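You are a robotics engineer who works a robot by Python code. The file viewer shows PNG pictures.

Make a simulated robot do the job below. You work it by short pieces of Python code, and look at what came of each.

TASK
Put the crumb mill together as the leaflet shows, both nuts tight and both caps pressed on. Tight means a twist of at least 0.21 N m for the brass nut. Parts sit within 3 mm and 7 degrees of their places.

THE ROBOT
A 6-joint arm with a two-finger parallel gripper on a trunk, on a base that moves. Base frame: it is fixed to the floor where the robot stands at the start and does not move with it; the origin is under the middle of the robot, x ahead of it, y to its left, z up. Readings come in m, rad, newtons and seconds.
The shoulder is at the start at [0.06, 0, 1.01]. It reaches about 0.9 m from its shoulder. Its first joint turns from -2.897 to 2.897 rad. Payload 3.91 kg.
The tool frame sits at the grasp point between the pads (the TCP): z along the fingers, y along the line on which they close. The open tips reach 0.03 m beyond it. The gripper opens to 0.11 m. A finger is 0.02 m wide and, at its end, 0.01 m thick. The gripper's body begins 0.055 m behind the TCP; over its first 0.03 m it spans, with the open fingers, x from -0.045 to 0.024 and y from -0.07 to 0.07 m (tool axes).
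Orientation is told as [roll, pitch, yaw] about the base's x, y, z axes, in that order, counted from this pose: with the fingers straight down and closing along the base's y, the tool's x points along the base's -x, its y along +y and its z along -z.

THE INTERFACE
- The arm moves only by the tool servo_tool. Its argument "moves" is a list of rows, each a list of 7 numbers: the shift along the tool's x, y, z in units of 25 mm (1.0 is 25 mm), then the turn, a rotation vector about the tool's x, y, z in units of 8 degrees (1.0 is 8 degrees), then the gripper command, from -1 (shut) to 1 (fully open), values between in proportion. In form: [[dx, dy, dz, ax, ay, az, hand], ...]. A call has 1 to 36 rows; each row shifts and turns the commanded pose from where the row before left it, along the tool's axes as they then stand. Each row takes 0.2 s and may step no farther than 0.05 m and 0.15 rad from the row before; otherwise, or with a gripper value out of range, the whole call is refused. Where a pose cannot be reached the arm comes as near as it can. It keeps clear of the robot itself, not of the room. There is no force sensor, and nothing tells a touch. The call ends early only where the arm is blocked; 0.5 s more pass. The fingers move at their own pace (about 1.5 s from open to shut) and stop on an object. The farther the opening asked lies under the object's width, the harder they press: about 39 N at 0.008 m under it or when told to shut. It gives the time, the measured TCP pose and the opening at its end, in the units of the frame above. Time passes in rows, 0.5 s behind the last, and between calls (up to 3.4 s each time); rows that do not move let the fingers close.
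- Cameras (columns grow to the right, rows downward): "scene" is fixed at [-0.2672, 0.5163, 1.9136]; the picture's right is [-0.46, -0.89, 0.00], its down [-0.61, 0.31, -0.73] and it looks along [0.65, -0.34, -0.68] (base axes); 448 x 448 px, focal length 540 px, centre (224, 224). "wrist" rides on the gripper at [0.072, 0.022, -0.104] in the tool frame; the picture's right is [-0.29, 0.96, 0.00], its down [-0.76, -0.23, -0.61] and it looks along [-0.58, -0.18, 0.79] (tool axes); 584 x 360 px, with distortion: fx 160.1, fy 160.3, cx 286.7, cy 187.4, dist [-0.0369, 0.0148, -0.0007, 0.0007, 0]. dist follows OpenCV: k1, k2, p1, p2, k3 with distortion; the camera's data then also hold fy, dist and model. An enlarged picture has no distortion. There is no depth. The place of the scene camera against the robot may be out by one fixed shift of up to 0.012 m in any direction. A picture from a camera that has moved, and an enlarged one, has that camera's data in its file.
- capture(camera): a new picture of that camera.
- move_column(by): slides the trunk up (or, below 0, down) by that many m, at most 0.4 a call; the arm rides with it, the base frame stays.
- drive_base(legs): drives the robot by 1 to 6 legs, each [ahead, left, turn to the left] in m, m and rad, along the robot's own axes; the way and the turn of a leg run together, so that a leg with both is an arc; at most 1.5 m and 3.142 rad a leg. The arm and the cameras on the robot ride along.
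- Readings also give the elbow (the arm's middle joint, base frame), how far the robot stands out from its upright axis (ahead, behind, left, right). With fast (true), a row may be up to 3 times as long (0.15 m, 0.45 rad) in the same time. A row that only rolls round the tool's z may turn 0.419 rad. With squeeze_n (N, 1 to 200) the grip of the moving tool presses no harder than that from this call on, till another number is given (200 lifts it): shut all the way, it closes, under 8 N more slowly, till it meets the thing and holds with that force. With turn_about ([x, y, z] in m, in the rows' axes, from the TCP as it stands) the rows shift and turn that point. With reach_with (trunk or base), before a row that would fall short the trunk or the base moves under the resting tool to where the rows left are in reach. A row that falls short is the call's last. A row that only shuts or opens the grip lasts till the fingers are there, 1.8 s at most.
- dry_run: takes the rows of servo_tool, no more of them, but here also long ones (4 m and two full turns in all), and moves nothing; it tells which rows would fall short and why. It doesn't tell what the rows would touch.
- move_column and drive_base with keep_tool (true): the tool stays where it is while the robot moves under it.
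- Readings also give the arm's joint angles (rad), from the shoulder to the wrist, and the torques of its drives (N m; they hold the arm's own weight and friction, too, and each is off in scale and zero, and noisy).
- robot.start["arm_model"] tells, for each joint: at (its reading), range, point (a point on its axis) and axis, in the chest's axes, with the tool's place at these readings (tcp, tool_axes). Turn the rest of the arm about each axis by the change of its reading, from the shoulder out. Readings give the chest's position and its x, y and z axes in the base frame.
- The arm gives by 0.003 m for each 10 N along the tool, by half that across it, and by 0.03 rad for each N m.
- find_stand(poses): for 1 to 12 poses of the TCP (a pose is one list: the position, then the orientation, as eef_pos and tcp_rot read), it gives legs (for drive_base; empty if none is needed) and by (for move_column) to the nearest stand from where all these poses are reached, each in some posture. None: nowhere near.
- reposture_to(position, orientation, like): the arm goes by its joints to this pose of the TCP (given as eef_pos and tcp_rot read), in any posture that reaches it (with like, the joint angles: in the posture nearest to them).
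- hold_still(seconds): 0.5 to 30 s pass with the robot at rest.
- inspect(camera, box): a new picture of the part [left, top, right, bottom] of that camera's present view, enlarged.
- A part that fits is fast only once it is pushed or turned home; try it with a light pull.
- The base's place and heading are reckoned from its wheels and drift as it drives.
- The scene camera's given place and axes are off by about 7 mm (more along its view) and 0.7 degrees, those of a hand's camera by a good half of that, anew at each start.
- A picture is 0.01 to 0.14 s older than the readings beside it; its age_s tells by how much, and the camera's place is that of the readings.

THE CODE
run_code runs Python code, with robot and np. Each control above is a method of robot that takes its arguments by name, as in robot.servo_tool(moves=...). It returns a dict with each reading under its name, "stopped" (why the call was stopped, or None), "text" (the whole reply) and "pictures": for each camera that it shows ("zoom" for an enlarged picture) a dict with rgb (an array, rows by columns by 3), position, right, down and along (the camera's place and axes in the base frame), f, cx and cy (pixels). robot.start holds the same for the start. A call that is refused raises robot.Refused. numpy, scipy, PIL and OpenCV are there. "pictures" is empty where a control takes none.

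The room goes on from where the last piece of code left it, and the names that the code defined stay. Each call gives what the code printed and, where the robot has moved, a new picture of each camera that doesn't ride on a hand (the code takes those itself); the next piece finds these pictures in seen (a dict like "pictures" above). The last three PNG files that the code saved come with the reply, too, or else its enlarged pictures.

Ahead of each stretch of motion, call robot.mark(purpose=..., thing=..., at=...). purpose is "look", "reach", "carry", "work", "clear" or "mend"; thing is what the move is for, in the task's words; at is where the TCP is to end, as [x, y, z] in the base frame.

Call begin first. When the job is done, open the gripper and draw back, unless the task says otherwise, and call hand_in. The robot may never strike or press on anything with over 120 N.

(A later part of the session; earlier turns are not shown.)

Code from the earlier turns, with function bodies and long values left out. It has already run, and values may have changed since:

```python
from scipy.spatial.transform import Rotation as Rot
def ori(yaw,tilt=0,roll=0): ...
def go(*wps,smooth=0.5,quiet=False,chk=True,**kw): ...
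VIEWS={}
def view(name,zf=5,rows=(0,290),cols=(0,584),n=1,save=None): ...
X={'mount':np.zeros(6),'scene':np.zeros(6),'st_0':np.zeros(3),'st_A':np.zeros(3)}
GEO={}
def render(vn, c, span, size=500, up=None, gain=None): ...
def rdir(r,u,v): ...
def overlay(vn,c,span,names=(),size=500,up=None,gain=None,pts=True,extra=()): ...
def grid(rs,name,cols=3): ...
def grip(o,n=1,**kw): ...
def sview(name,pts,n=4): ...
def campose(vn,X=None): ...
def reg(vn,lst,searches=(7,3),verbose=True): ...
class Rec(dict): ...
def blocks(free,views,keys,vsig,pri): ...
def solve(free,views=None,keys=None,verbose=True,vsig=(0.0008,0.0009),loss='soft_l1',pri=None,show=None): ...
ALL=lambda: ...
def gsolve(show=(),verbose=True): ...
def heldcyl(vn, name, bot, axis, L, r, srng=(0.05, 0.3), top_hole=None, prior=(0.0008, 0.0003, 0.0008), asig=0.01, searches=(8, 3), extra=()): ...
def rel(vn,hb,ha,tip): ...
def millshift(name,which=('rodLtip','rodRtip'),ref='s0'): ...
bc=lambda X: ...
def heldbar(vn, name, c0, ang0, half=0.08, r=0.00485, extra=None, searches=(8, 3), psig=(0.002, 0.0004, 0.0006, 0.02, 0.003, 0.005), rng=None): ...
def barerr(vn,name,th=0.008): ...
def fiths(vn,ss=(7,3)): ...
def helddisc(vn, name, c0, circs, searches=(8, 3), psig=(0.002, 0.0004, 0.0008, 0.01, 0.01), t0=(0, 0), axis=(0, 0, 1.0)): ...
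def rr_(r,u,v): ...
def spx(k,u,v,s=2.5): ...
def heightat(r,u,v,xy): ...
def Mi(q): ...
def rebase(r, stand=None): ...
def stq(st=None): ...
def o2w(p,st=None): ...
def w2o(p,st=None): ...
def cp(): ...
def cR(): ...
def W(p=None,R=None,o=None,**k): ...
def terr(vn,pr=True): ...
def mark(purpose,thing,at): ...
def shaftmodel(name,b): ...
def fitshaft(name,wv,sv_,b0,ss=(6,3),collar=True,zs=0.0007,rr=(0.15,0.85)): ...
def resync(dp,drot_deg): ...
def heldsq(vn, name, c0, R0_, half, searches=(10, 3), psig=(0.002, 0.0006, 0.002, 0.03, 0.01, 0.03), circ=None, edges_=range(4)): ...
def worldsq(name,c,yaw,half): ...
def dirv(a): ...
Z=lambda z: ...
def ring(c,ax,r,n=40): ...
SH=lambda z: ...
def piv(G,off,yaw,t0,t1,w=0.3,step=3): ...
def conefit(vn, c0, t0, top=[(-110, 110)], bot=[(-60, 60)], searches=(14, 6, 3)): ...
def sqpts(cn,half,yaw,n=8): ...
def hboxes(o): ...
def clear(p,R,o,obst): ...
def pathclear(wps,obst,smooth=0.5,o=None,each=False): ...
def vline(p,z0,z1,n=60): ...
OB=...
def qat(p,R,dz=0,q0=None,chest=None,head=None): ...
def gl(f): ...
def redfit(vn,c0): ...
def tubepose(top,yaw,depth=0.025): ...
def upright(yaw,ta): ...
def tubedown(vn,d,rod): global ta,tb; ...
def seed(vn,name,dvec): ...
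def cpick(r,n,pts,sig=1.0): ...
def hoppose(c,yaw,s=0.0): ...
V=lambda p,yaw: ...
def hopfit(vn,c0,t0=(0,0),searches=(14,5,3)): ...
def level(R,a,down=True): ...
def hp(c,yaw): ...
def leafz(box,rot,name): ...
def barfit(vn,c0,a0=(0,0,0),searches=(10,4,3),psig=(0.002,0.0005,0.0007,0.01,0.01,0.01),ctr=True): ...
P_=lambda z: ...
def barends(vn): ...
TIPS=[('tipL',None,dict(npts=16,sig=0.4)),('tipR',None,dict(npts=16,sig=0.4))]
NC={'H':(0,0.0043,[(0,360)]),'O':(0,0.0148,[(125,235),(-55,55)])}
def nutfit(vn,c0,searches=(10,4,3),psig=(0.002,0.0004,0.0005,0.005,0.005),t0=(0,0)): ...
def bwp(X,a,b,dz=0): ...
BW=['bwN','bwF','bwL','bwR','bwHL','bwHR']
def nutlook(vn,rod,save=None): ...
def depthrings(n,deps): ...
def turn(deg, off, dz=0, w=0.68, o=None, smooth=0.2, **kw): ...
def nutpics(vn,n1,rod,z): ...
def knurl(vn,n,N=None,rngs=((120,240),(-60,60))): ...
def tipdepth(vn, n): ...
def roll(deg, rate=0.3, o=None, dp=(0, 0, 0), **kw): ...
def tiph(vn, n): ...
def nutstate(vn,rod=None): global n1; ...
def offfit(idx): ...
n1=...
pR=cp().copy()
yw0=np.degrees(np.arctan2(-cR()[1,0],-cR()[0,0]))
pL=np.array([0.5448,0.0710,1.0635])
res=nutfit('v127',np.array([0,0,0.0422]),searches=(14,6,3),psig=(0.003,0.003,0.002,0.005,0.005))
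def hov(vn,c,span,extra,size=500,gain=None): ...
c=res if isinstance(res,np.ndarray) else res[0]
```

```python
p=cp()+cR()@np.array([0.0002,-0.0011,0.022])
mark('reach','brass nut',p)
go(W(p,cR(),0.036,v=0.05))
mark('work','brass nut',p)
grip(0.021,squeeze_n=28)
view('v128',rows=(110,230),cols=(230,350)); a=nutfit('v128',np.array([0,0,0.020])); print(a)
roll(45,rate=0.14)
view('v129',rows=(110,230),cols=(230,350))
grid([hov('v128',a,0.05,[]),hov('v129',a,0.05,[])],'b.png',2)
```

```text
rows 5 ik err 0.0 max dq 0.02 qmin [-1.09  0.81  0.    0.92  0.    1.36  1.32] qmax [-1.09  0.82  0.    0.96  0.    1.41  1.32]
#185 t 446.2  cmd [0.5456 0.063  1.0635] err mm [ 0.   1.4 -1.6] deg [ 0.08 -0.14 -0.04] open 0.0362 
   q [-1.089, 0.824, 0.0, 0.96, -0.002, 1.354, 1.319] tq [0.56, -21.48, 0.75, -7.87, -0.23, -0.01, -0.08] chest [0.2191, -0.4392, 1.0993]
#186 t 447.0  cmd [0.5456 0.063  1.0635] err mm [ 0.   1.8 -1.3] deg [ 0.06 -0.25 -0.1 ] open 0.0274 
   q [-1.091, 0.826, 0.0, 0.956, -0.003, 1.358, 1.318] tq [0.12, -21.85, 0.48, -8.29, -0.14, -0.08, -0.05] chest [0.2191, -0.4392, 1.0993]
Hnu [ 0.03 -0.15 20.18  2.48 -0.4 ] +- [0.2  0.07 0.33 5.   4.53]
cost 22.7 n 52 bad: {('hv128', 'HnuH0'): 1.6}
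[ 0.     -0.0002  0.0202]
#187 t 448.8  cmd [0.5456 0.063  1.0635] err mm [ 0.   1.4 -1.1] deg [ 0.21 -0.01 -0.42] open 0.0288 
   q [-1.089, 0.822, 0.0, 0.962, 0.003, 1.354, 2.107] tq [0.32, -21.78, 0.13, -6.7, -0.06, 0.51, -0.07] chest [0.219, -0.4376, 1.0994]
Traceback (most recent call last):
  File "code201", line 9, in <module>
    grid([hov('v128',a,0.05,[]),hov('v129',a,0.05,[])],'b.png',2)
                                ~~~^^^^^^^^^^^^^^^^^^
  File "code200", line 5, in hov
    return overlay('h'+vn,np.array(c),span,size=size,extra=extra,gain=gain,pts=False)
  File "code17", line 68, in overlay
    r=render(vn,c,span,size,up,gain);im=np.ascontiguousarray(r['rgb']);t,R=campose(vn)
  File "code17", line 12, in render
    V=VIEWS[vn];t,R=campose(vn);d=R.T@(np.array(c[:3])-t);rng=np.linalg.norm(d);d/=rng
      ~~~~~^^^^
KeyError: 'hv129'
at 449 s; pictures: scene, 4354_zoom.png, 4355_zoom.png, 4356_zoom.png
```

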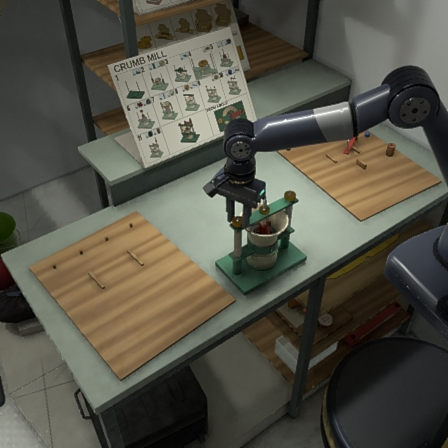

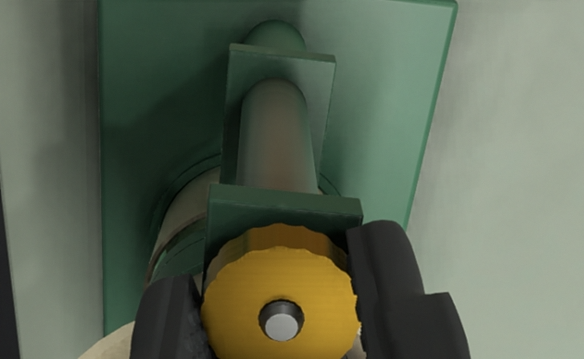

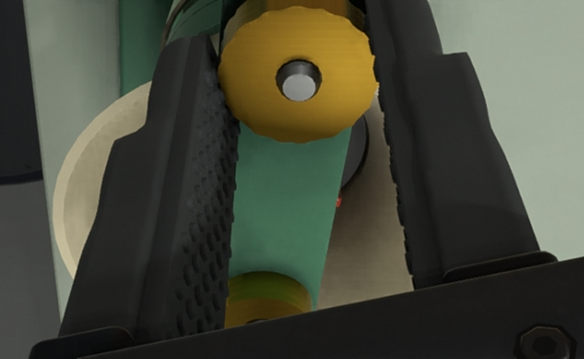

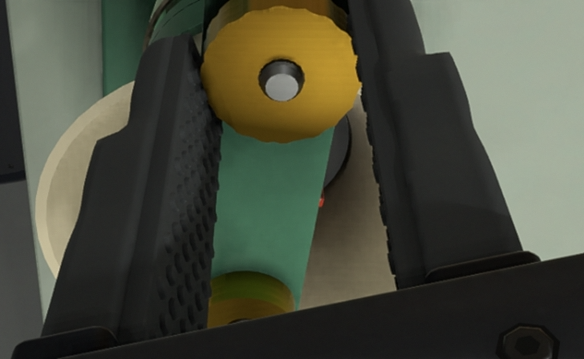

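```python
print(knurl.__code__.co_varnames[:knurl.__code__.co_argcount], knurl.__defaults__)
b=nutfit('v129',np.array([0,0,0.020])); print(b)
for vn,cc in (('v127',c),('v128',a),('v129',b)):
    try: print(vn, knurl(vn,cc,18) if knurl.__code__.co_argcount>=3 else knurl(vn,cc))
    except Exception as e: print(vn,'ERR',e)
grid([hov('v128',a,0.05,[]),hov('v129',b,0.05,[])],'b.png',2)
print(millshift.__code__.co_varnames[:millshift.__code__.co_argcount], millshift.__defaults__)
```

```text
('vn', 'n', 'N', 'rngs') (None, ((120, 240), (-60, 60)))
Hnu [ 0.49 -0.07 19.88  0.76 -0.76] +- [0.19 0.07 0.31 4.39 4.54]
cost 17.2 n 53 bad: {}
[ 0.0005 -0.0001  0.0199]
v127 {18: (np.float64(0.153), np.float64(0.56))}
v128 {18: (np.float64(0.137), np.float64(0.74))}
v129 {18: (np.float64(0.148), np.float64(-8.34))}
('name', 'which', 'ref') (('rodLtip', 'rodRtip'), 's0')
at 449 s; pictures: b.png
```

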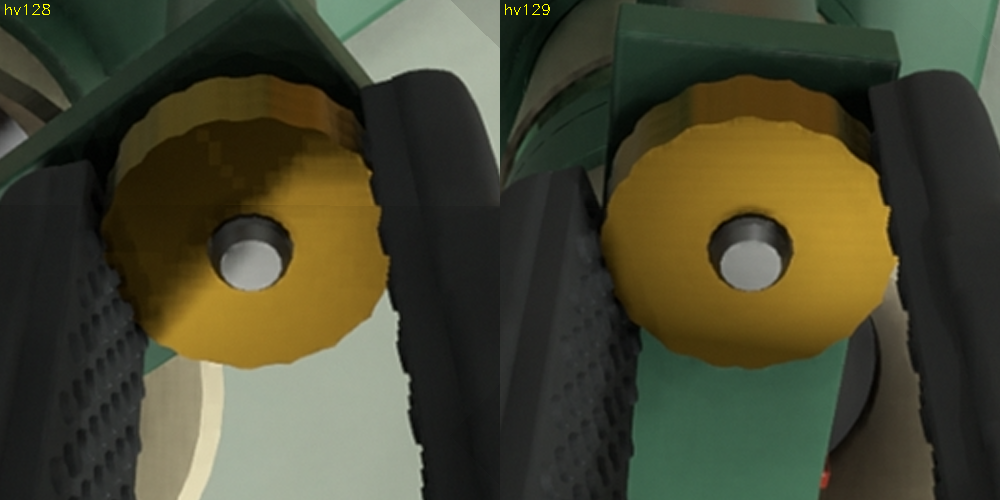

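```python
import cv2
from PIL import Image
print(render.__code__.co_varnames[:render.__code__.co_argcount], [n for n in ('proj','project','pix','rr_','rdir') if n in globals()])
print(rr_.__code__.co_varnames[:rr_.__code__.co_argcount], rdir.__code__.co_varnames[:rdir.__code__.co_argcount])
r=render('hv128',a,0.04,600,None,None); print({k:(v.shape if hasattr(v,'shape') else v) for k,v in r.items()})
try:
    sview('s129',[X['tipL'][:3] if 'tipL' in X else pL]); print(millshift('s129'))
except Exception as e: print('ERR',e)
```

```text
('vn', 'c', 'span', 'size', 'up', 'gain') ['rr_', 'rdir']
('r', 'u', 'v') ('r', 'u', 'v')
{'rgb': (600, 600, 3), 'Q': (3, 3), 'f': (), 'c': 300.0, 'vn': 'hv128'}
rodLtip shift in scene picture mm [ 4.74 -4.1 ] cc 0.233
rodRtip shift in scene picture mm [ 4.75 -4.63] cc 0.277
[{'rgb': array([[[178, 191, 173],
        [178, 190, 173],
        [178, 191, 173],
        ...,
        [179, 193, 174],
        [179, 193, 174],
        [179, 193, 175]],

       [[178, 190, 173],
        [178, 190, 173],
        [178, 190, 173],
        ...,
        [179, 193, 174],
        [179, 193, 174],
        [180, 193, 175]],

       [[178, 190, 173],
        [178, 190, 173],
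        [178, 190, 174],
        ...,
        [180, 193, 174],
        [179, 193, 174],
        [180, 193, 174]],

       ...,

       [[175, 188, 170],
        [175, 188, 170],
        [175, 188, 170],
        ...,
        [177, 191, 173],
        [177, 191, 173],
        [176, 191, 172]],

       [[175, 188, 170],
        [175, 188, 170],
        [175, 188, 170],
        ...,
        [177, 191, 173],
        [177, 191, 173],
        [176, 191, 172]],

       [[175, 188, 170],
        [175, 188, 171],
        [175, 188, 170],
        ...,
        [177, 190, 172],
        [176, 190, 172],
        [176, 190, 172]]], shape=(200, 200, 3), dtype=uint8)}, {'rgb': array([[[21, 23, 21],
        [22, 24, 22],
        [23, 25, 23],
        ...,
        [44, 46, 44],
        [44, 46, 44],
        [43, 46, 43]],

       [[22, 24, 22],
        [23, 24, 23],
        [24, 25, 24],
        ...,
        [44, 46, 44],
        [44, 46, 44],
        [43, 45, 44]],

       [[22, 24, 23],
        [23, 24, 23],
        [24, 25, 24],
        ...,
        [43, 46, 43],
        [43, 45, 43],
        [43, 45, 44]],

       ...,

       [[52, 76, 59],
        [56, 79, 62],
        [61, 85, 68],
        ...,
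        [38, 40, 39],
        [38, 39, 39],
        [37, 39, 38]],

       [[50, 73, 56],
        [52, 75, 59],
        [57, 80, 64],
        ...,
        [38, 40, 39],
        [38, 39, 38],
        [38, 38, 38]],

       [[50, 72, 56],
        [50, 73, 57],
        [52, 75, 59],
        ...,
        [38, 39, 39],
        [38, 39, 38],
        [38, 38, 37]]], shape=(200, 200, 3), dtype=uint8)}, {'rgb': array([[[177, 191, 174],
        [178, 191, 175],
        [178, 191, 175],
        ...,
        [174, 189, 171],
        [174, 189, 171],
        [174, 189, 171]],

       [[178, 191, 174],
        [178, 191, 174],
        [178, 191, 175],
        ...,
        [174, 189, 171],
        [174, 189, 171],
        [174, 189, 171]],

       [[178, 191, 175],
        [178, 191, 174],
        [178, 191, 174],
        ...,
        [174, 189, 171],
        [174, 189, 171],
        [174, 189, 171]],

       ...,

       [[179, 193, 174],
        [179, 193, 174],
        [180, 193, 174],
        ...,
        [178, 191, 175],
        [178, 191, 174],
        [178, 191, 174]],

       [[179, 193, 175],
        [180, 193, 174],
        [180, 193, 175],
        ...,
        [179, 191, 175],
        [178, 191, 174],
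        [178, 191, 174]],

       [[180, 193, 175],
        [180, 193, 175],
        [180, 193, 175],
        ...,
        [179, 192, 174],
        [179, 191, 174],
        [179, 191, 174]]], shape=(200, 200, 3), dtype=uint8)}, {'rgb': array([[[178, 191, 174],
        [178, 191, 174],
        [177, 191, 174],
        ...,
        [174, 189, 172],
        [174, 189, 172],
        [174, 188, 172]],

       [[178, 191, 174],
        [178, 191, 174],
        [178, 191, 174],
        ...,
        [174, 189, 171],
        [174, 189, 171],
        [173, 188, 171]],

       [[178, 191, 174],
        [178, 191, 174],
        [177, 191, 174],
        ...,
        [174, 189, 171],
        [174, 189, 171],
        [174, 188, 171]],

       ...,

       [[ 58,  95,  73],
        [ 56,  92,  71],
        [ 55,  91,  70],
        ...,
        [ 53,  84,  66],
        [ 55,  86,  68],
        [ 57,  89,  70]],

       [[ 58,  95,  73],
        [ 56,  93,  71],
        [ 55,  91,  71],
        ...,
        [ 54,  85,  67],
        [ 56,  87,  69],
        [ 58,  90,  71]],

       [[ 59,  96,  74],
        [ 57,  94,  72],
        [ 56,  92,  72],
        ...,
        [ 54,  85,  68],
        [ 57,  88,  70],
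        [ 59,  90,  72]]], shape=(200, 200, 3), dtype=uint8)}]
at 449 s; pictures: 4367_zoom.png, 4368_zoom.png, 4369_zoom.png
```

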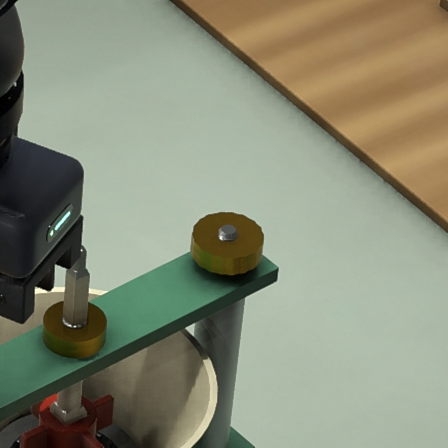

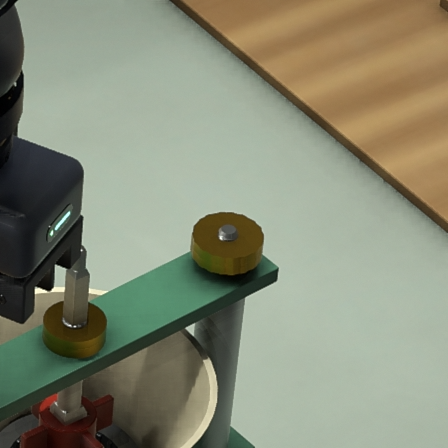

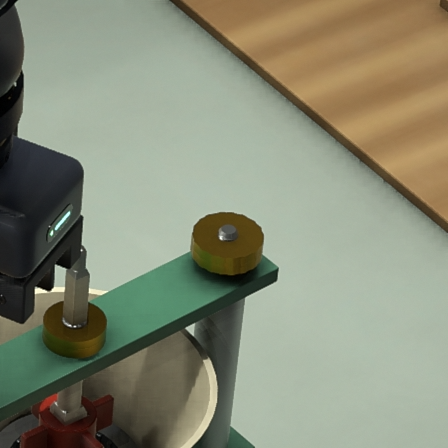

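```python
print([k for k in X.keys()])
def rect(vn,c,half=0.016,n=400):
    r=render(vn,c,half*3.2,800,None,None); t,R=campose(vn)
    u=np.linspace(-half,half,n); U,V=np.meshgrid(u,u)
    Pp=np.stack([c[0]+V,c[1]+U,np.full_like(U,c[2])],-1)
    d=(Pp-t)@R; 
    Q=r['Q']; e=d@Q
    if e[...,2].mean()<0.9*np.linalg.norm(d,axis=-1).mean(): e=d@Q.T
    mx=(r['f']*e[...,0]/e[...,2]+r['c']).astype(np.float32); my=(r['f']*e[...,1]/e[...,2]+r['c']).astype(np.float32)
    return cv2.remap(np.ascontiguousarray(r['rgb']),mx,my,cv2.INTER_CUBIC)
ims=[]
for vn,cc in (('hv127',c),('hv128',a),('hv129',b),('hv126',np.array([0,0,0.0198]))):
    im=rect(vn,cc); g=im.astype(float).mean(2); hp=cv2.GaussianBlur(g,(0,0),1.0)/cv2.GaussianBlur(g,(0,0),6)
    ims.append(np.vstack([im,np.repeat(np.clip(128+(hp-1)*5000,0,255).astype(np.uint8)[...,None],3,2)]))
Image.fromarray(np.hstack(ims)).save('b.png')
```

```text
['mount', 'scene', 'st_0', 'st_A', 'baseNL', 'baseFL', 'red', 'rodLfoot', 'tube2', 'nutN', 'rodRtip', 'bdNR', 'sieve', 'gr2', 'baseNR', 'rodLtip', 'rbNL', 'brR', 'baseFR', 'gr1', 'brL', 'tube1', 'rbFL', 'bdFR', 'fing', 'rodr', 'vw_w0', 'vw_v1', 'vw_v2', 'cup', 'seat', 'vw_v3', 'cup_old0', 'Hcup', 'vw_v7', 'vw_v8', 'cmdoff_A', 'grr', 'tur', 'brr', 'vw_v9', 'Hsp', 'vw_v11', 'vw_v15', 'vw_v17', 'Htmp', 'brw', 'svd', 'ring', 'vw_v21', 'Hbr', 'vw_v23', 'hs', 'vw_v25', 'vw_v26', 'Hsv', 'vw_v28', 'vw_v29', 'vw_v30', 'sv2', 'vw_v31', 'Hrg', 'vw_v33', 'vw_v34', 'vw_v35', 'rg2', 'barA', 'barC', 'barB', 'bush', 'nutF', 'grip', 'pin', 'chub', 'shtip', 'st_B', 'cmdoff_B', 'vw_v36', 'shr', 'vw_v37', 'vw_v39', 'shc', 'Hsh', 'vw_v40', 'vw_v41', 'vw_v42', 'sh2', 'st_C', 'cmdoff_C', 'vw_v43', 'Hco', 'cone0_old0', 'cone1_old0', 'cone2_old0', 'cone3_old0', 'co3', 'vw_v48', 'Hc4', 'bdt', 'Hc5', 'vw_v54',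 'vw_v56', 'vw_v57', 'Hcn', 'vw_v58', 'vw_v59', 'vw_v60', 'vw_v61', 'Hrd', 'vw_v62', 'Hre', 'vw_v64', 'vw_v65', 'vw_v66', 'vw_v67', 'Htu', 'vw_v69', 'vw_v72', 'vw_v74', 'hop', 'hopd', 'st_D', 'cmdoff_D', 'vw_v77', 'vw_v78', 'Hho', 'vw_v80', 'vw_v81', 'vw_v82', 'Hba', 'vw_v84', 'vw_v86', 'Hbu', 'barM', 'vw_v88', 'vw_v89', 'vw_v90', 'vw_v91', 'Hnu', 'bw', 'vw_v93', 'vw_v115', 'st_E', 'cmdoff_E', 'vw_v117']
at 449 s; pictures: b.png
```

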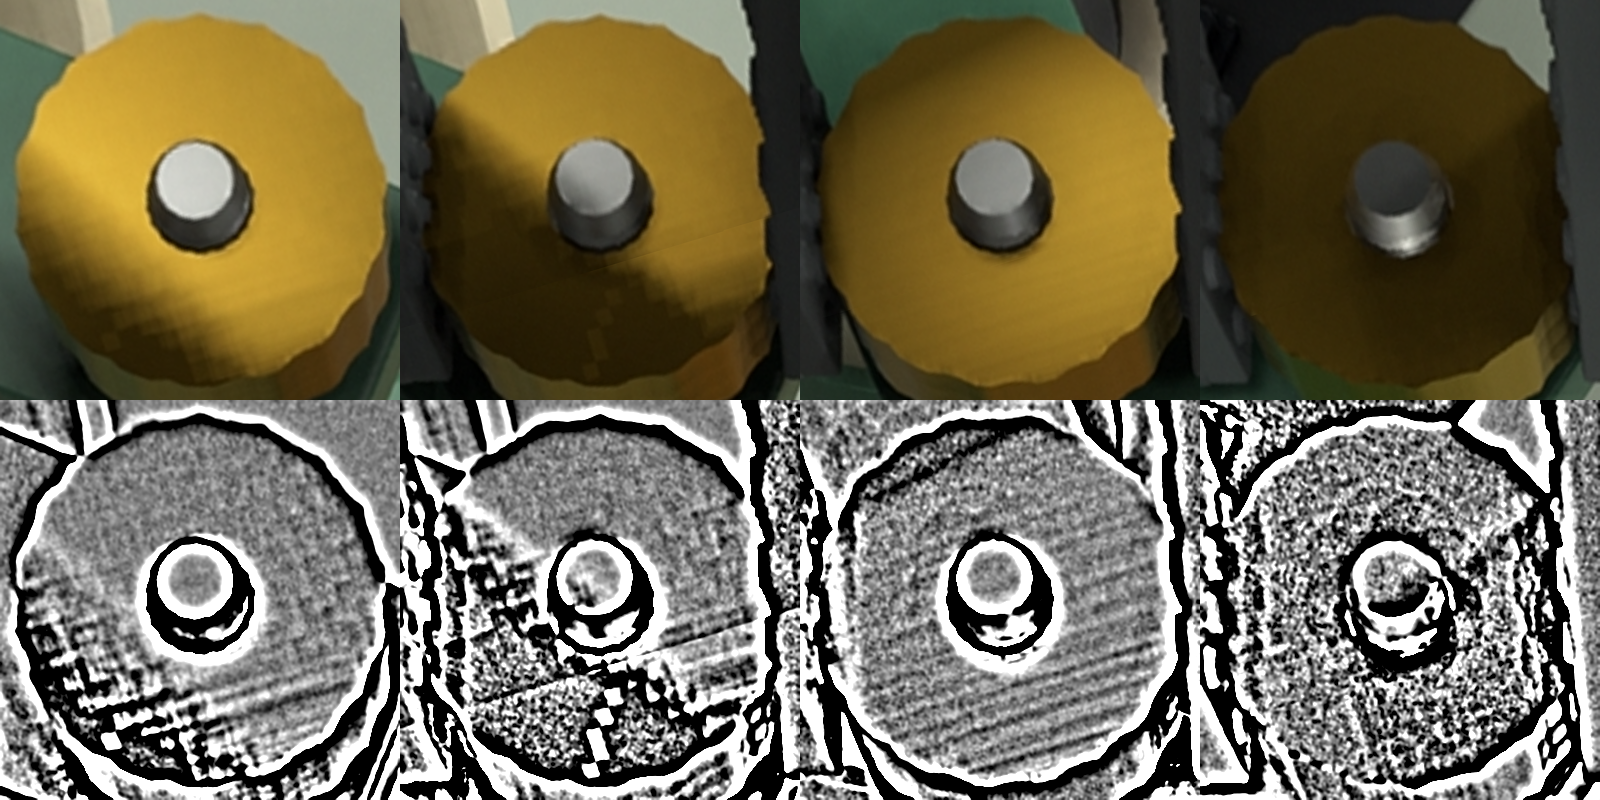

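```python
for k in range(3):
    r=robot.hold_still(seconds=0.5); print(r['time'],r['opening'],r['joint angles'][6],r['joint torques'],r['tcp_rot'])
sview('s129b',[X['baseNL'][:3],X['baseNR'][:3],X['baseFL'][:3]])
o_=millshift('s129b',which=('baseNL','baseNR','baseFL'))
```

```text
449.3 0.0287 2.107 [0.22, -21.72, 0.68, -6.8, -0.05, 0.68, -0.11] [0.002, 0.003, -1.026]
449.8 0.0287 2.107 [0.01, -21.92, 0.24, -6.77, -0.11, 0.64, -0.12] [0.002, 0.003, -1.026]
450.3 0.0287 2.107 [-0.13, -21.88, 0.44, -7.16, -0.03, 0.67, -0.1] [0.002, 0.003, -1.026]
baseNL shift in scene picture mm [0.01 0.03] cc 0.906
baseNR shift in scene picture mm [ 0.   -0.03] cc 0.982
baseFL shift in scene picture mm [0.01 0.03] cc 0.998
at 450 s; pictures: scene, 4394_zoom.png, 4395_zoom.png, 4396_zoom.png
```

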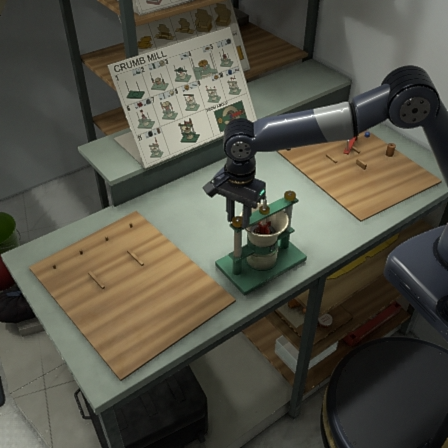

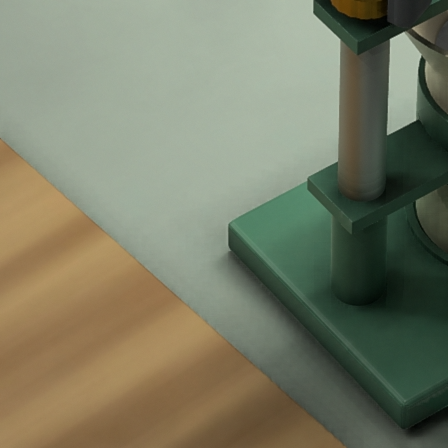

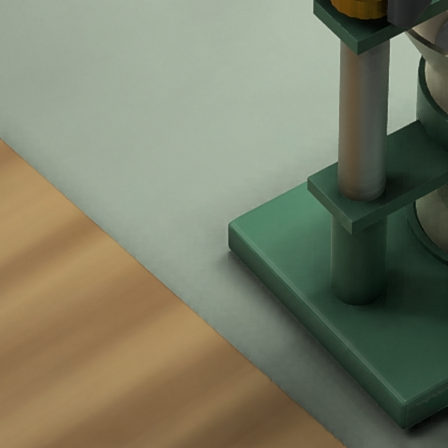

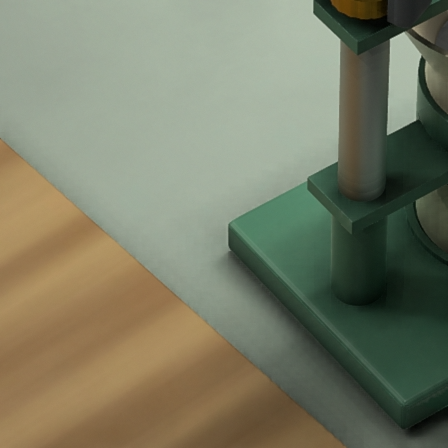

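```python
cc=(X['chub'][:3]+X['pin'][:3])/2-Z(0.02)
rs=[]
for vn in ['v115','v116','v86','v83','v82','v36']:
    rs.append(overlay(vn,cc,0.14,size=600,pts=False,gain=1.3,up=np.array([0,0,1.])))
grid(rs,'b.png',3)
for vn in ['v115','v116','v86','v83','v82','v36','s0']: print(vn,np.round(campose(vn)[0],3))
```

```text
v115 [ 0.888 -0.494  1.009]
v116 [ 0.892 -0.487  1.022]
v86 [ 0.847 -0.371  1.012]
v83 [ 0.703 -0.385  1.024]
v82 [ 0.702 -0.385  1.007]
v36 [ 0.594 -0.439  1.298]
s0 [-0.272  0.513  1.907]
at 450 s; pictures: b.png
```

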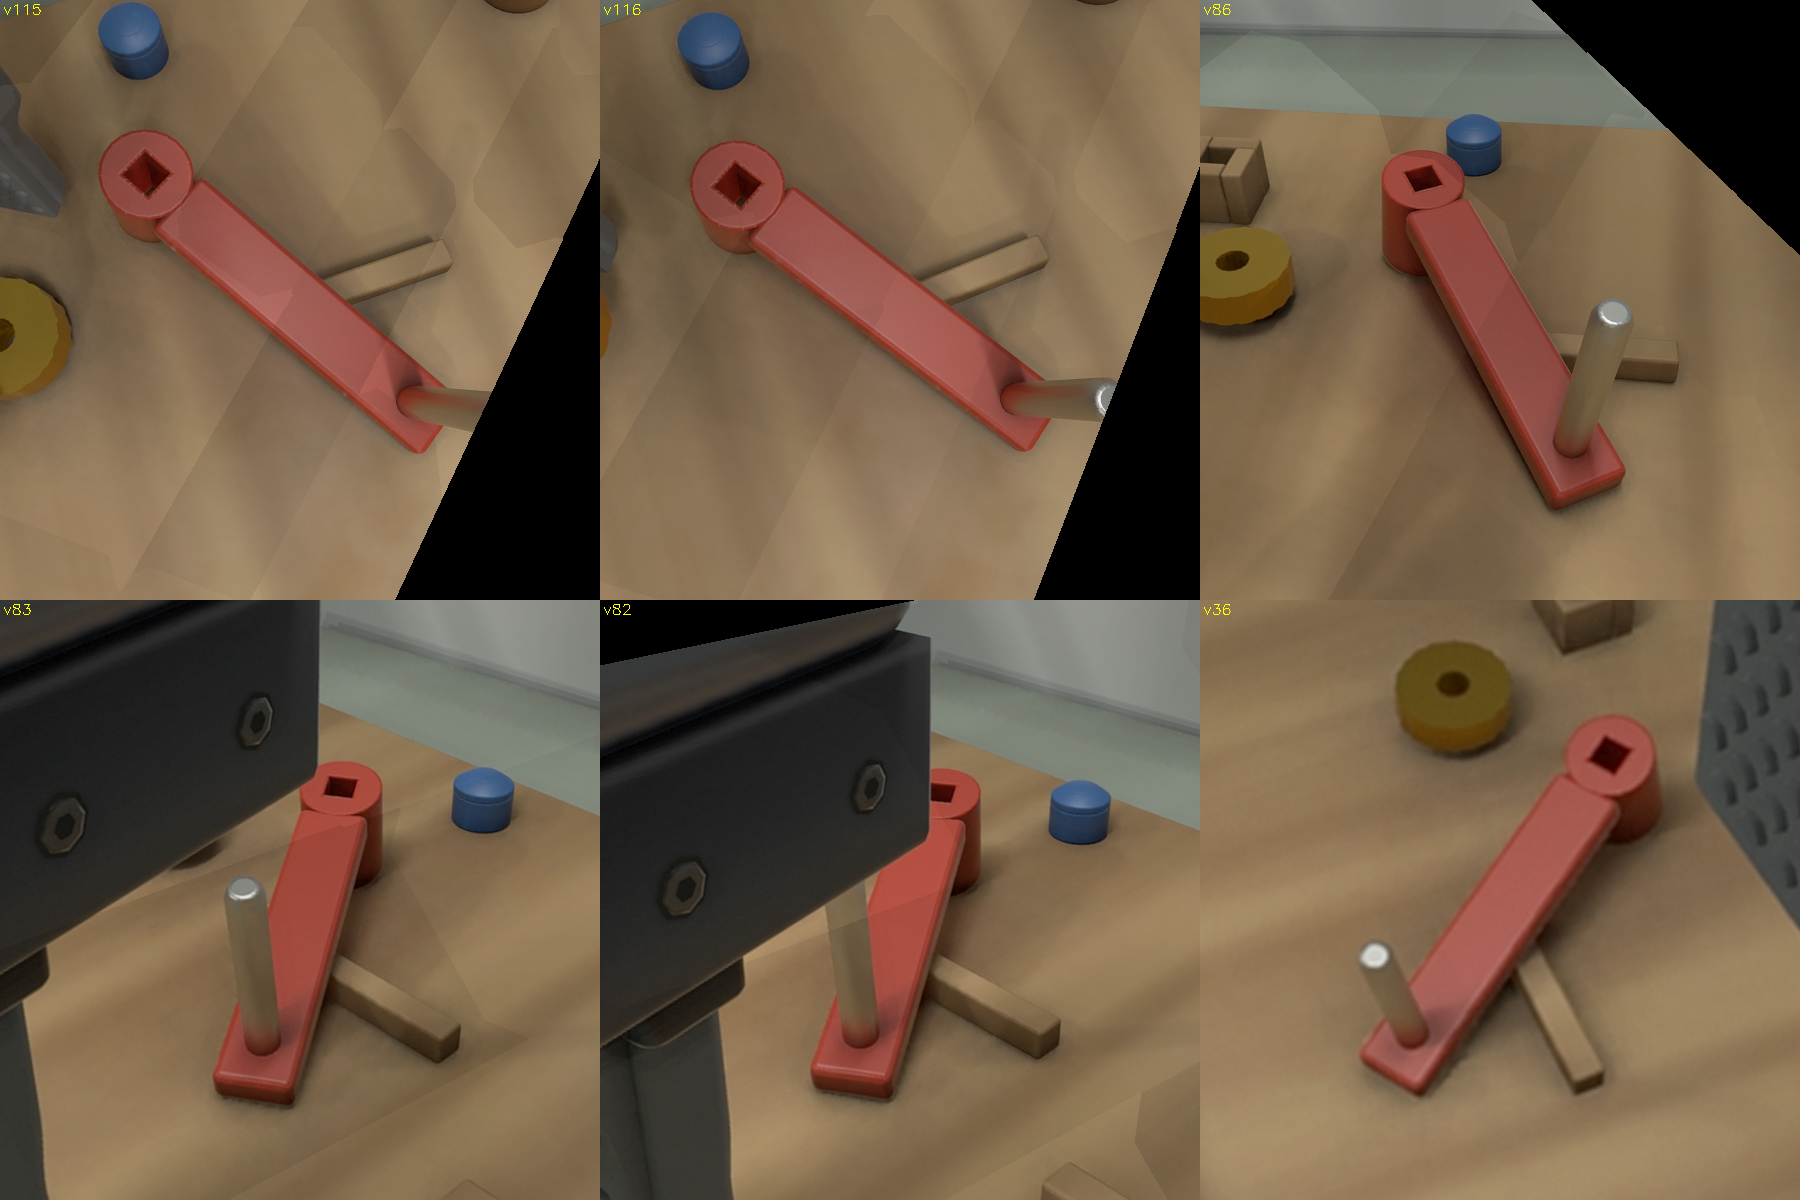

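```python
from scipy.optimize import least_squares
RS=dict(zip(['v115','v116','v86','v83','v82','v36'],rs)); off=dict(v115=(0,0),v116=(600,0),v86=(1200,0),v83=(0,600),v82=(600,600),v36=(1200,600))
print(rr_(rs[0],300,300))
# crank frame: x to pin, z up, y left ; hole corners (sx,sy)
PK=[('v115','h',(-1,1),(147,150)),('v115','h',(1,1),(169,172)),('v115','h',(1,-1),(145,197)),('v115','h',(-1,-1),(121,175)),('v115','e',-1,(420,450)),
('v116','h',(-1,1),(738,163)),('v116','h',(1,1),(761,184)),('v116','h',(1,-1),(738,208)),('v116','h',(-1,-1),(714,186)),('v116','e',-1,(1026,448)),('v116','p',0,(1111,399)),
('v86','h',(-1,-1),(1404,171)),('v86','h',(-1,1),(1430,165)),('v86','h',(1,1),(1442,185)),('v86','h',(1,-1),(1414,192)),('v86','p',0,(1613,313)),('v86','e',-1,(1558,492)),('v86','e',1,(1624,464)),
('v83','h',(-1,-1),(329,776)),('v83','h',(-1,1),(358,779)),('v83','h',(1,1),(354,799)),('v83','h',(1,-1),(324,796)),('v83','p',0,(243,887)),('v83','e',-1,(216,1075)),('v83','e',1,(294,1084)),
('v82','e',-1,(813,1070)),('v82','e',1,(893,1078)),
('v36','h',(-1,-1),(1607,735)),('v36','h',(-1,1),(1632,750)),('v36','h',(1,1),(1614,774)),('v36','h',(1,-1),(1589,759)),('v36','p',0,(1375,956))]
def crR(x): return Rot.from_euler('ZYX',x[3:6]).as_matrix()
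def crpt(x,k,s):
    hs,L,H,Le,w=x[6:11]
    l={'h':lambda:[s[0]*hs,s[1]*hs,0],'e':lambda:[Le,s*w,0],'p':lambda:[L,0,H]}[k]()
    return x[:3]+crR(x)@np.array(l,float)
RAY=[(vn,k,s,rr_(RS[vn],u-off[vn][0],v-off[vn][1])) for vn,k,s,(u,v) in PK]
vns=list(RS)
def fr(x):
    out=[]
    for vn,k,s,ray in RAY:
        t,d=ray[0],ray[1]; i=vns.index(vn); q=crpt(x,k,s)+x[11+3*i:14+3*i]-t
        out+=list(np.cross(q,d/np.linalg.norm(d))/0.0003)
    out+=list(x[11:]/0.001)
    return np.array(out)
x0=np.r_[X['chub'][:3],np.radians([127.6,12,0]),0.004,0.08,0.045,0.09,0.009,np.zeros(18)]
s_=least_squares(fr,x0,x_scale=0.001); xc=s_.x
print(np.round(xc[:3],4),np.degrees(xc[3:6]).round(2),(xc[6:11]*1000).round(2),s_.cost); print((xc[11:].reshape(-1,3)*1000).round(1))
```

```text
(array([ 0.8882, -0.4936,  1.0093]), array([-0.0592, -0.2479, -0.967 ]))
[ 0.9086 -0.5659  0.8774] [127.94  13.56   0.65] [ 3.88 84.1  48.35 93.6   8.37] 19.672418347657374
[[-0.1 -0.1  0.2]
 [ 0.4  0.3 -0.4]
 [ 0.1 -0.5  0.1]
 [-0.4  0.  -0.1]
 [-0.2  0.2 -0.1]
 [ 0.3 -0.   0.2]]
at 450 s; pictures: none, as the robot has not moved
```

```python
Rc=crR(xc); hubT=xc[:3].copy(); Rg=Rc@np.diag([1,-1,-1.])
pg=hubT-Rg@np.array([0.001,0,0.013])
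p0=cp().copy(); Rn=cR().copy()
print(pg, qat(pg,Rg,0))
def slerp(Ra,Rb,s): return Ra@Rot.from_rotvec(s*Rot.from_matrix(Ra.T@Rb).as_rotvec()).as_matrix()
wps=[W(p0+Z(0.035),Rn,0.040,v=0.12),W(p0+np.array([0.035,-0.035,0.068]),slerp(Rn,Rg,0.05),0.040,v=0.2),W(np.array([0.70,-0.20,1.115]),slerp(Rn,Rg,0.35),0.040,v=0.24),
     W(np.array([0.845,-0.47,1.02]),slerp(Rn,Rg,0.85),0.040,v=0.24),W(pg-Rg[:,2]*0.065,Rg,0.040,v=0.18),W(pg-Rg[:,2]*0.029,Rg,0.040,v=0.08)]
print(pathclear(wps,OB,0.5,o=0.04))
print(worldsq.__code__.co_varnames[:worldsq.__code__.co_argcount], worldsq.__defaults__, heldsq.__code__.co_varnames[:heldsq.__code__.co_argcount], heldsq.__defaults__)
```

```text
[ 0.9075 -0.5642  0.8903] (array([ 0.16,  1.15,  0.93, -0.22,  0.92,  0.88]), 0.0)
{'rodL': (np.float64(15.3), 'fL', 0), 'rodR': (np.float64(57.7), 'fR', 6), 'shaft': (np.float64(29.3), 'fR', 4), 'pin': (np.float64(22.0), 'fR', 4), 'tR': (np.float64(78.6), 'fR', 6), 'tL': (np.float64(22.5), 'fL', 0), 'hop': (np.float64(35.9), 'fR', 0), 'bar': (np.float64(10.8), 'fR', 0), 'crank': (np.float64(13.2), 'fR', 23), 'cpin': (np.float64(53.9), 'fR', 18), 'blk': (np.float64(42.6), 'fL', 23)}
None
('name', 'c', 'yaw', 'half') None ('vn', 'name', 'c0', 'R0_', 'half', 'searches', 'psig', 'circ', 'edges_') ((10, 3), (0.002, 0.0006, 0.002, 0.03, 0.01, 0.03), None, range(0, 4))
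at 450 s; pictures: none, as the robot has not moved
```

```python
mark('clear','brass nut',p0+Z(0.035))
grip(0.040)
mark('reach','red crank',pg)
go(*wps)
view('v130',save='a.png')
```

```text
#188 t 450.8  cmd [0.5456 0.063  1.0635] err mm [0.8 1.4 0.4] deg [ 0.18  0.25 -0.53] open 0.0398 
   q [-1.089, 0.824, 0.0, 0.958, 0.002, 1.356, 2.108] tq [0.38, -20.72, 0.24, -8.0, -0.19, 0.07, -0.2] chest [0.2188, -0.4378, 1.0994]
rows 24 ik err 0.0 max dq 0.09 qmin [-1.09  0.53  0.    0.92 -0.21  0.95  0.88] qmax [0.15 1.09 0.   1.33 0.   1.48 2.1 ]
#189 t 456.6  cmd [ 0.893  -0.5723  0.9184] err mm [-2.  -1.2 -2.2] deg [ 0.25 -0.18 -0.55] open 0.0398 
   q [0.15, 1.079, 0.0, 0.97, -0.211, 0.937, 0.892] tq [0.22, -24.57, 0.41, -6.72, -0.41, -0.06, -0.09] chest [0.2202, -0.4406, 1.0987]
at 457 s; pictures: scene, a.png
```

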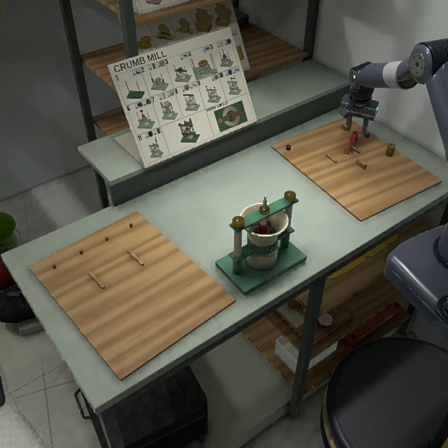

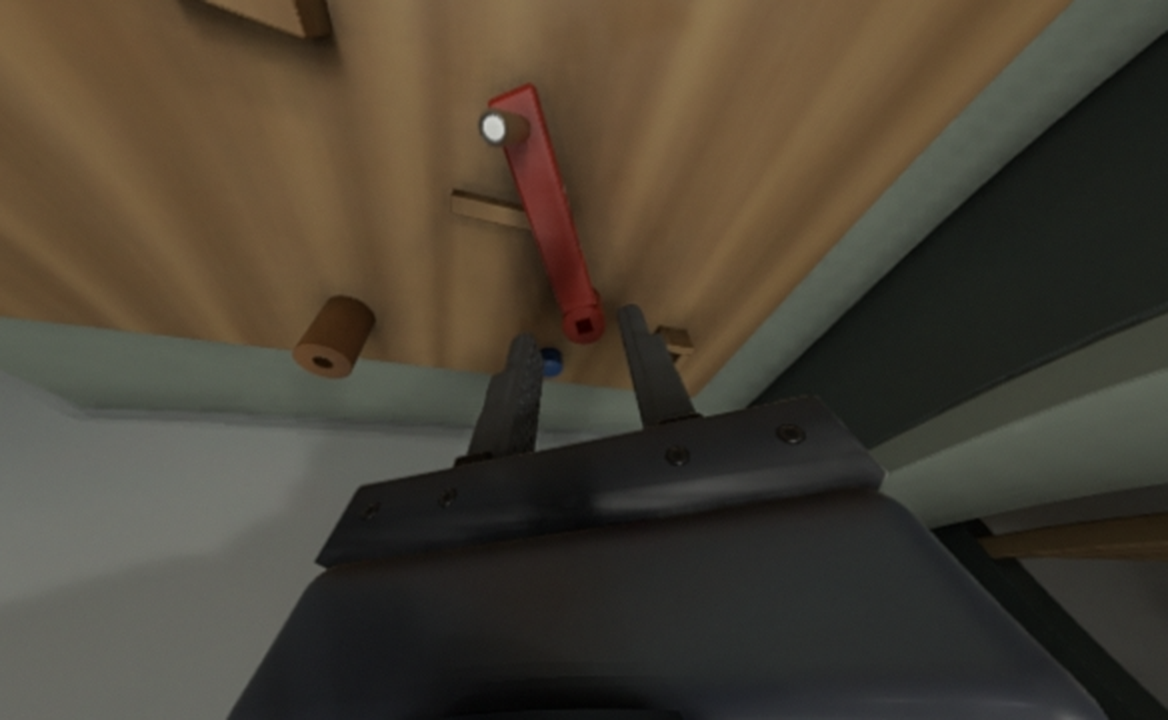

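```python
try: helddisc('v130','Hck',np.array([0.001,0.003,0.040]),[(0.011,0,range(0,360,10))],searches=(14,5))
except Exception as e: print('ERR',repr(e))
print('hv130' in VIEWS, NC)
def crk_l(x):  # x: hub top in tool, rotvec (tool) ; returns R (crank->tool)
    return Rot.from_rotvec(x[3:6]).as_matrix()@np.diag([1,-1,-1.])
CG=dict(hs=0.00388,L=0.0841,H=0.04835,Le=0.0936,w=0.0084)
def crk_pts(x):
    R=crk_l(x); T=lambda l:x[:3]+R@np.array(l,float)
    return dict(h=[T([a*CG['hs'],b*CG['hs'],0]) for a,b in((1,1),(1,-1),(-1,-1),(-1,1))],e=[T([CG['Le'],s*CG['w'],0]) for s in(1,-1)],p=T([CG['L'],0,CG['H']]),pb=T([CG['L'],0,0]),ax=R[:,2])
def crk_show(vn,x):
    q=crk_pts(x); h=np.array(q['h']); ex=[np.array([h[i]*(1-s)+h[(i+1)%4]*s for i in range(4) for s in np.linspace(0,1,6)[:-1]]),ring(x[:3],q['ax'],0.011),np.array(q['e']),ring(q['p'],q['ax'],0.004),np.array([q['p']])]
    r1=hov(vn,x[:3],0.035,ex,600,1.5); r2=hov(vn,(q['e'][0]+q['e'][1])/2,0.035,ex,600,1.5); r3=hov(vn,q['p'],0.025,ex,600,1.2)
    grid([r1,r2,r3],'b.png',3); return r1,r2,r3
xh=np.array([0.001,0.003,0.040,0,0,0]); rk=crk_show('v130',xh)
```

```text
ERR AttributeError("'list' object has no attribute 'items'")
True {'H': (0, 0.0043, [(0, 360)]), 'O': (0, 0.0148, [(125, 235), (-55, 55)])}
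at 457 s; pictures: b.png
```

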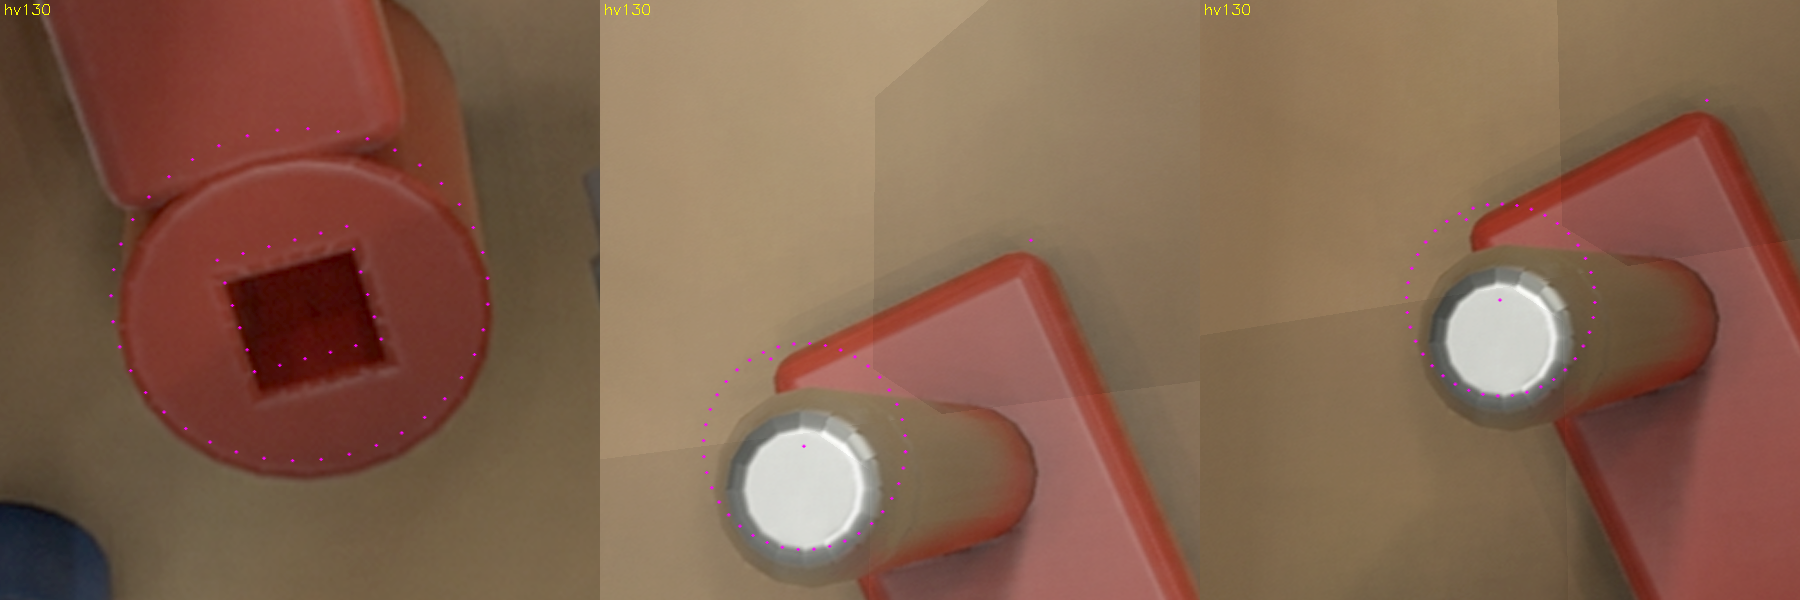

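```python
def crk_fit(rk,holes,pin,ends,x0,sig=(0.003,0.003,0.002,0.015,0.015,0.03)):
    rays=[(('h',i),rr_(rk[0],*uv),0.00008) for i,uv in enumerate(holes) if uv]+[(('p',None),rr_(rk[2],*pin),0.00015)]+[(('e',i),rr_(rk[1],*uv),0.0003) for i,uv in enumerate(ends) if uv]
    def f(x):
        q=crk_pts(x); out=[]
        for (k,i),(t,d),s in rays:
            p=q[k] if i is None else q[k][i]
            out+=list(np.cross(p-t,d/np.linalg.norm(d))/s)
        return np.r_[out,(x-x0)/np.array(sig)]
    s=least_squares(f,x0,x_scale=0.001); C=np.linalg.inv(s.jac.T@s.jac); sd=np.sqrt(np.diag(C))
    print('hub mm',(s.x[:3]*1000).round(2),'+-',(sd[:3]*1000).round(2),'rot deg',np.degrees(s.x[3:]).round(2),'+-',np.degrees(sd[3:]).round(2),'cost %.1f'%s.cost)
    return s.x
xh=crk_fit(rk,[(226,283),(355,252),(387,364),(259,397)],(302,338),[None,(422,262)],np.array([0.001,0.002,0.0405,0,0,0]))
rk=crk_show('v130',xh)
```

```text
hub mm [-0.26  3.02 39.2 ] +- [0.19 0.06 0.35] rot deg [-0.04  0.3  -0.27] +- [0.31 0.31 0.16] cost 8.5
at 457 s; pictures: b.png
```

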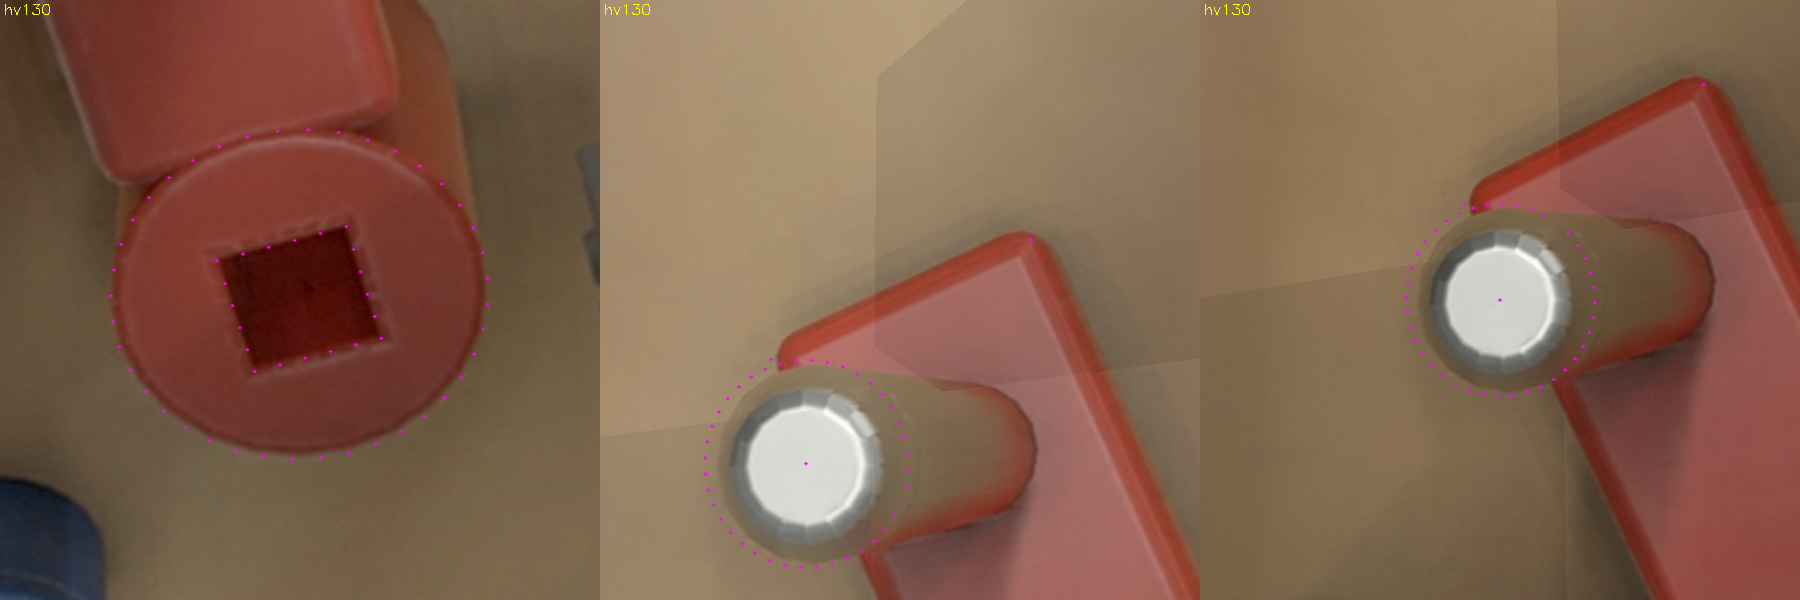

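```python
p=cp()+cR()@np.array([-0.0008,0.0030,0.0270]); Rg2=cR()@Rot.from_rotvec([0,0.003,-0.003]).as_matrix()
mark('reach','red crank',p)
go(W(cp()+cR()@np.array([-0.0008,0.0028,0.009]),Rg2,0.036,v=0.05),W(p,Rg2,0.033,v=0.05))
grip(0.013,squeeze_n=30)
view('v131',rows=(20,230),cols=(220,350))
def mkh(vn):
    try: helddisc(vn,'Hck',np.zeros(3),[])
    except Exception as e: pass
    assert 'h'+vn in VIEWS
mkh('v131'); rk=crk_show('v131',np.array([0.0005,0,0.012,0,0,0]))
```

```text
rows 6 ik err 0.0 max dq 0.02 qmin [ 0.15  1.09  0.    0.92 -0.21  0.93  0.88] qmax [ 0.15  1.14  0.    0.96 -0.21  0.95  0.88]
#190 t 458.1  cmd [ 0.8994 -0.5763  0.8924] err mm [-2.9 -1.5 -2.5] deg [-0.    0.06 -0.4 ] open 0.0329 
   q [0.155, 1.14, 0.0, 0.934, -0.215, 0.916, 0.885] tq [0.71, -24.78, 0.27, -6.72, -0.38, -0.16, -0.18] chest [0.2203, -0.4406, 1.0987]
#191 t 459.4  cmd [ 0.8994 -0.5763  0.8924] err mm [-3.  -1.5 -2.2] deg [-0.07  0.15 -0.37] open 0.021 
   q [0.155, 1.141, 0.0, 0.932, -0.216, 0.922, 0.887] tq [-0.22, -25.24, 0.31, -6.68, -0.41, -0.14, -0.17] chest [0.2202, -0.4406, 1.0987]
at 459 s; pictures: scene, b.png
```

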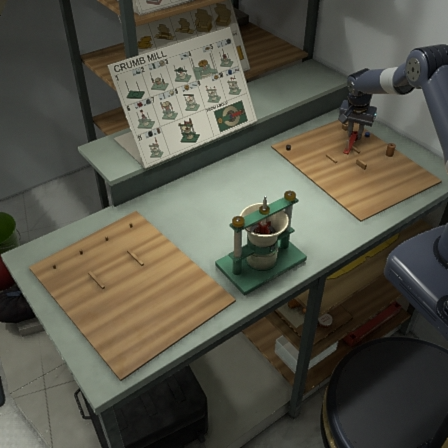

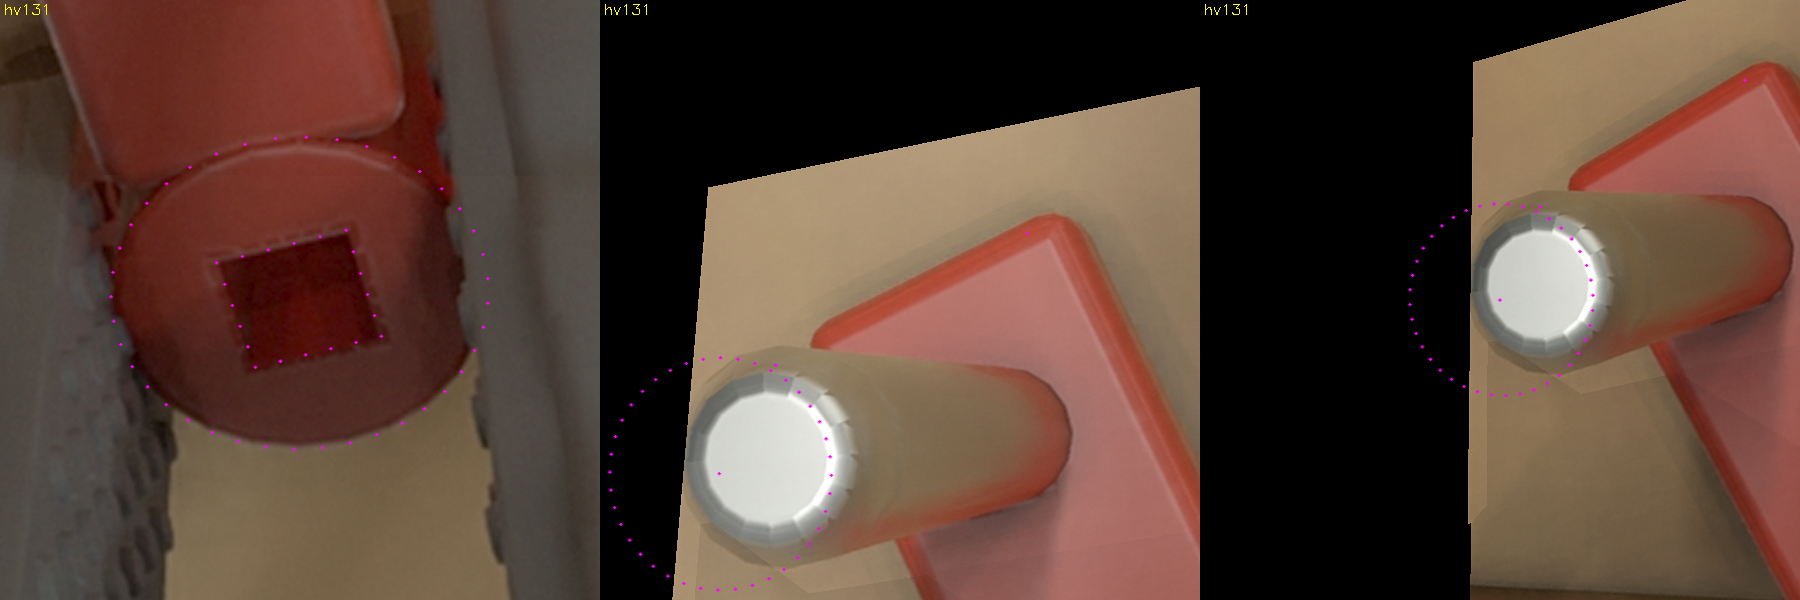

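```python
print(TIPS); print(BW); print(np.round(X['bw'],4), np.round(X['sh2'],4))
print([k for k in GEO.keys()][-60:])
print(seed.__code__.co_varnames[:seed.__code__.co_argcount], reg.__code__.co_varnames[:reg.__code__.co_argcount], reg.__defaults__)
nm=['tipL','tipR','bLF','bLN','bRF','bRN']
r1=overlay('v127',np.array([0.545,0.0703,1.04]),0.06,nm,size=600,gain=1.3); r2=overlay('v127',np.array([0.5709,-0.0875,1.04]),0.06,nm,size=600,gain=1.3); r3=overlay('v127',SH(1.055),0.06,['sh2T'],size=600,gain=1.3)
grid([r1,r2,r3],'b.png',3)
```

```text
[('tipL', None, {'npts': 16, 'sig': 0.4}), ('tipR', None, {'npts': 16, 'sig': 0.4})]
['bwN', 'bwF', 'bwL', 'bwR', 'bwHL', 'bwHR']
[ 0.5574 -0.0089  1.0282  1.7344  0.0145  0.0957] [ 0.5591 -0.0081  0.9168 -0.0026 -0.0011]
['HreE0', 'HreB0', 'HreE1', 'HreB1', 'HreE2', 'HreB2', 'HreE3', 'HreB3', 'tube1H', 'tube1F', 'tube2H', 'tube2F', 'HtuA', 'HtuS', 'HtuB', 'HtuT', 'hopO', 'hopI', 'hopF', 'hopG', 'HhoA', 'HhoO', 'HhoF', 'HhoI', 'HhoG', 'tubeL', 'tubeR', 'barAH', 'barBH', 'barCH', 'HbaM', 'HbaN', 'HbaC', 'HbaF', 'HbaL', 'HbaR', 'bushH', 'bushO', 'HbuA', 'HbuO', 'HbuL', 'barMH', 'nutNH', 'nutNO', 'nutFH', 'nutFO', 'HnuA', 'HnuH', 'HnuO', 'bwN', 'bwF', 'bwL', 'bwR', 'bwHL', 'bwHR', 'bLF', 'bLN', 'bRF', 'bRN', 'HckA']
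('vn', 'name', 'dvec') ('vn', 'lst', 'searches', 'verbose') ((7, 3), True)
at 459 s; pictures: b.png
```

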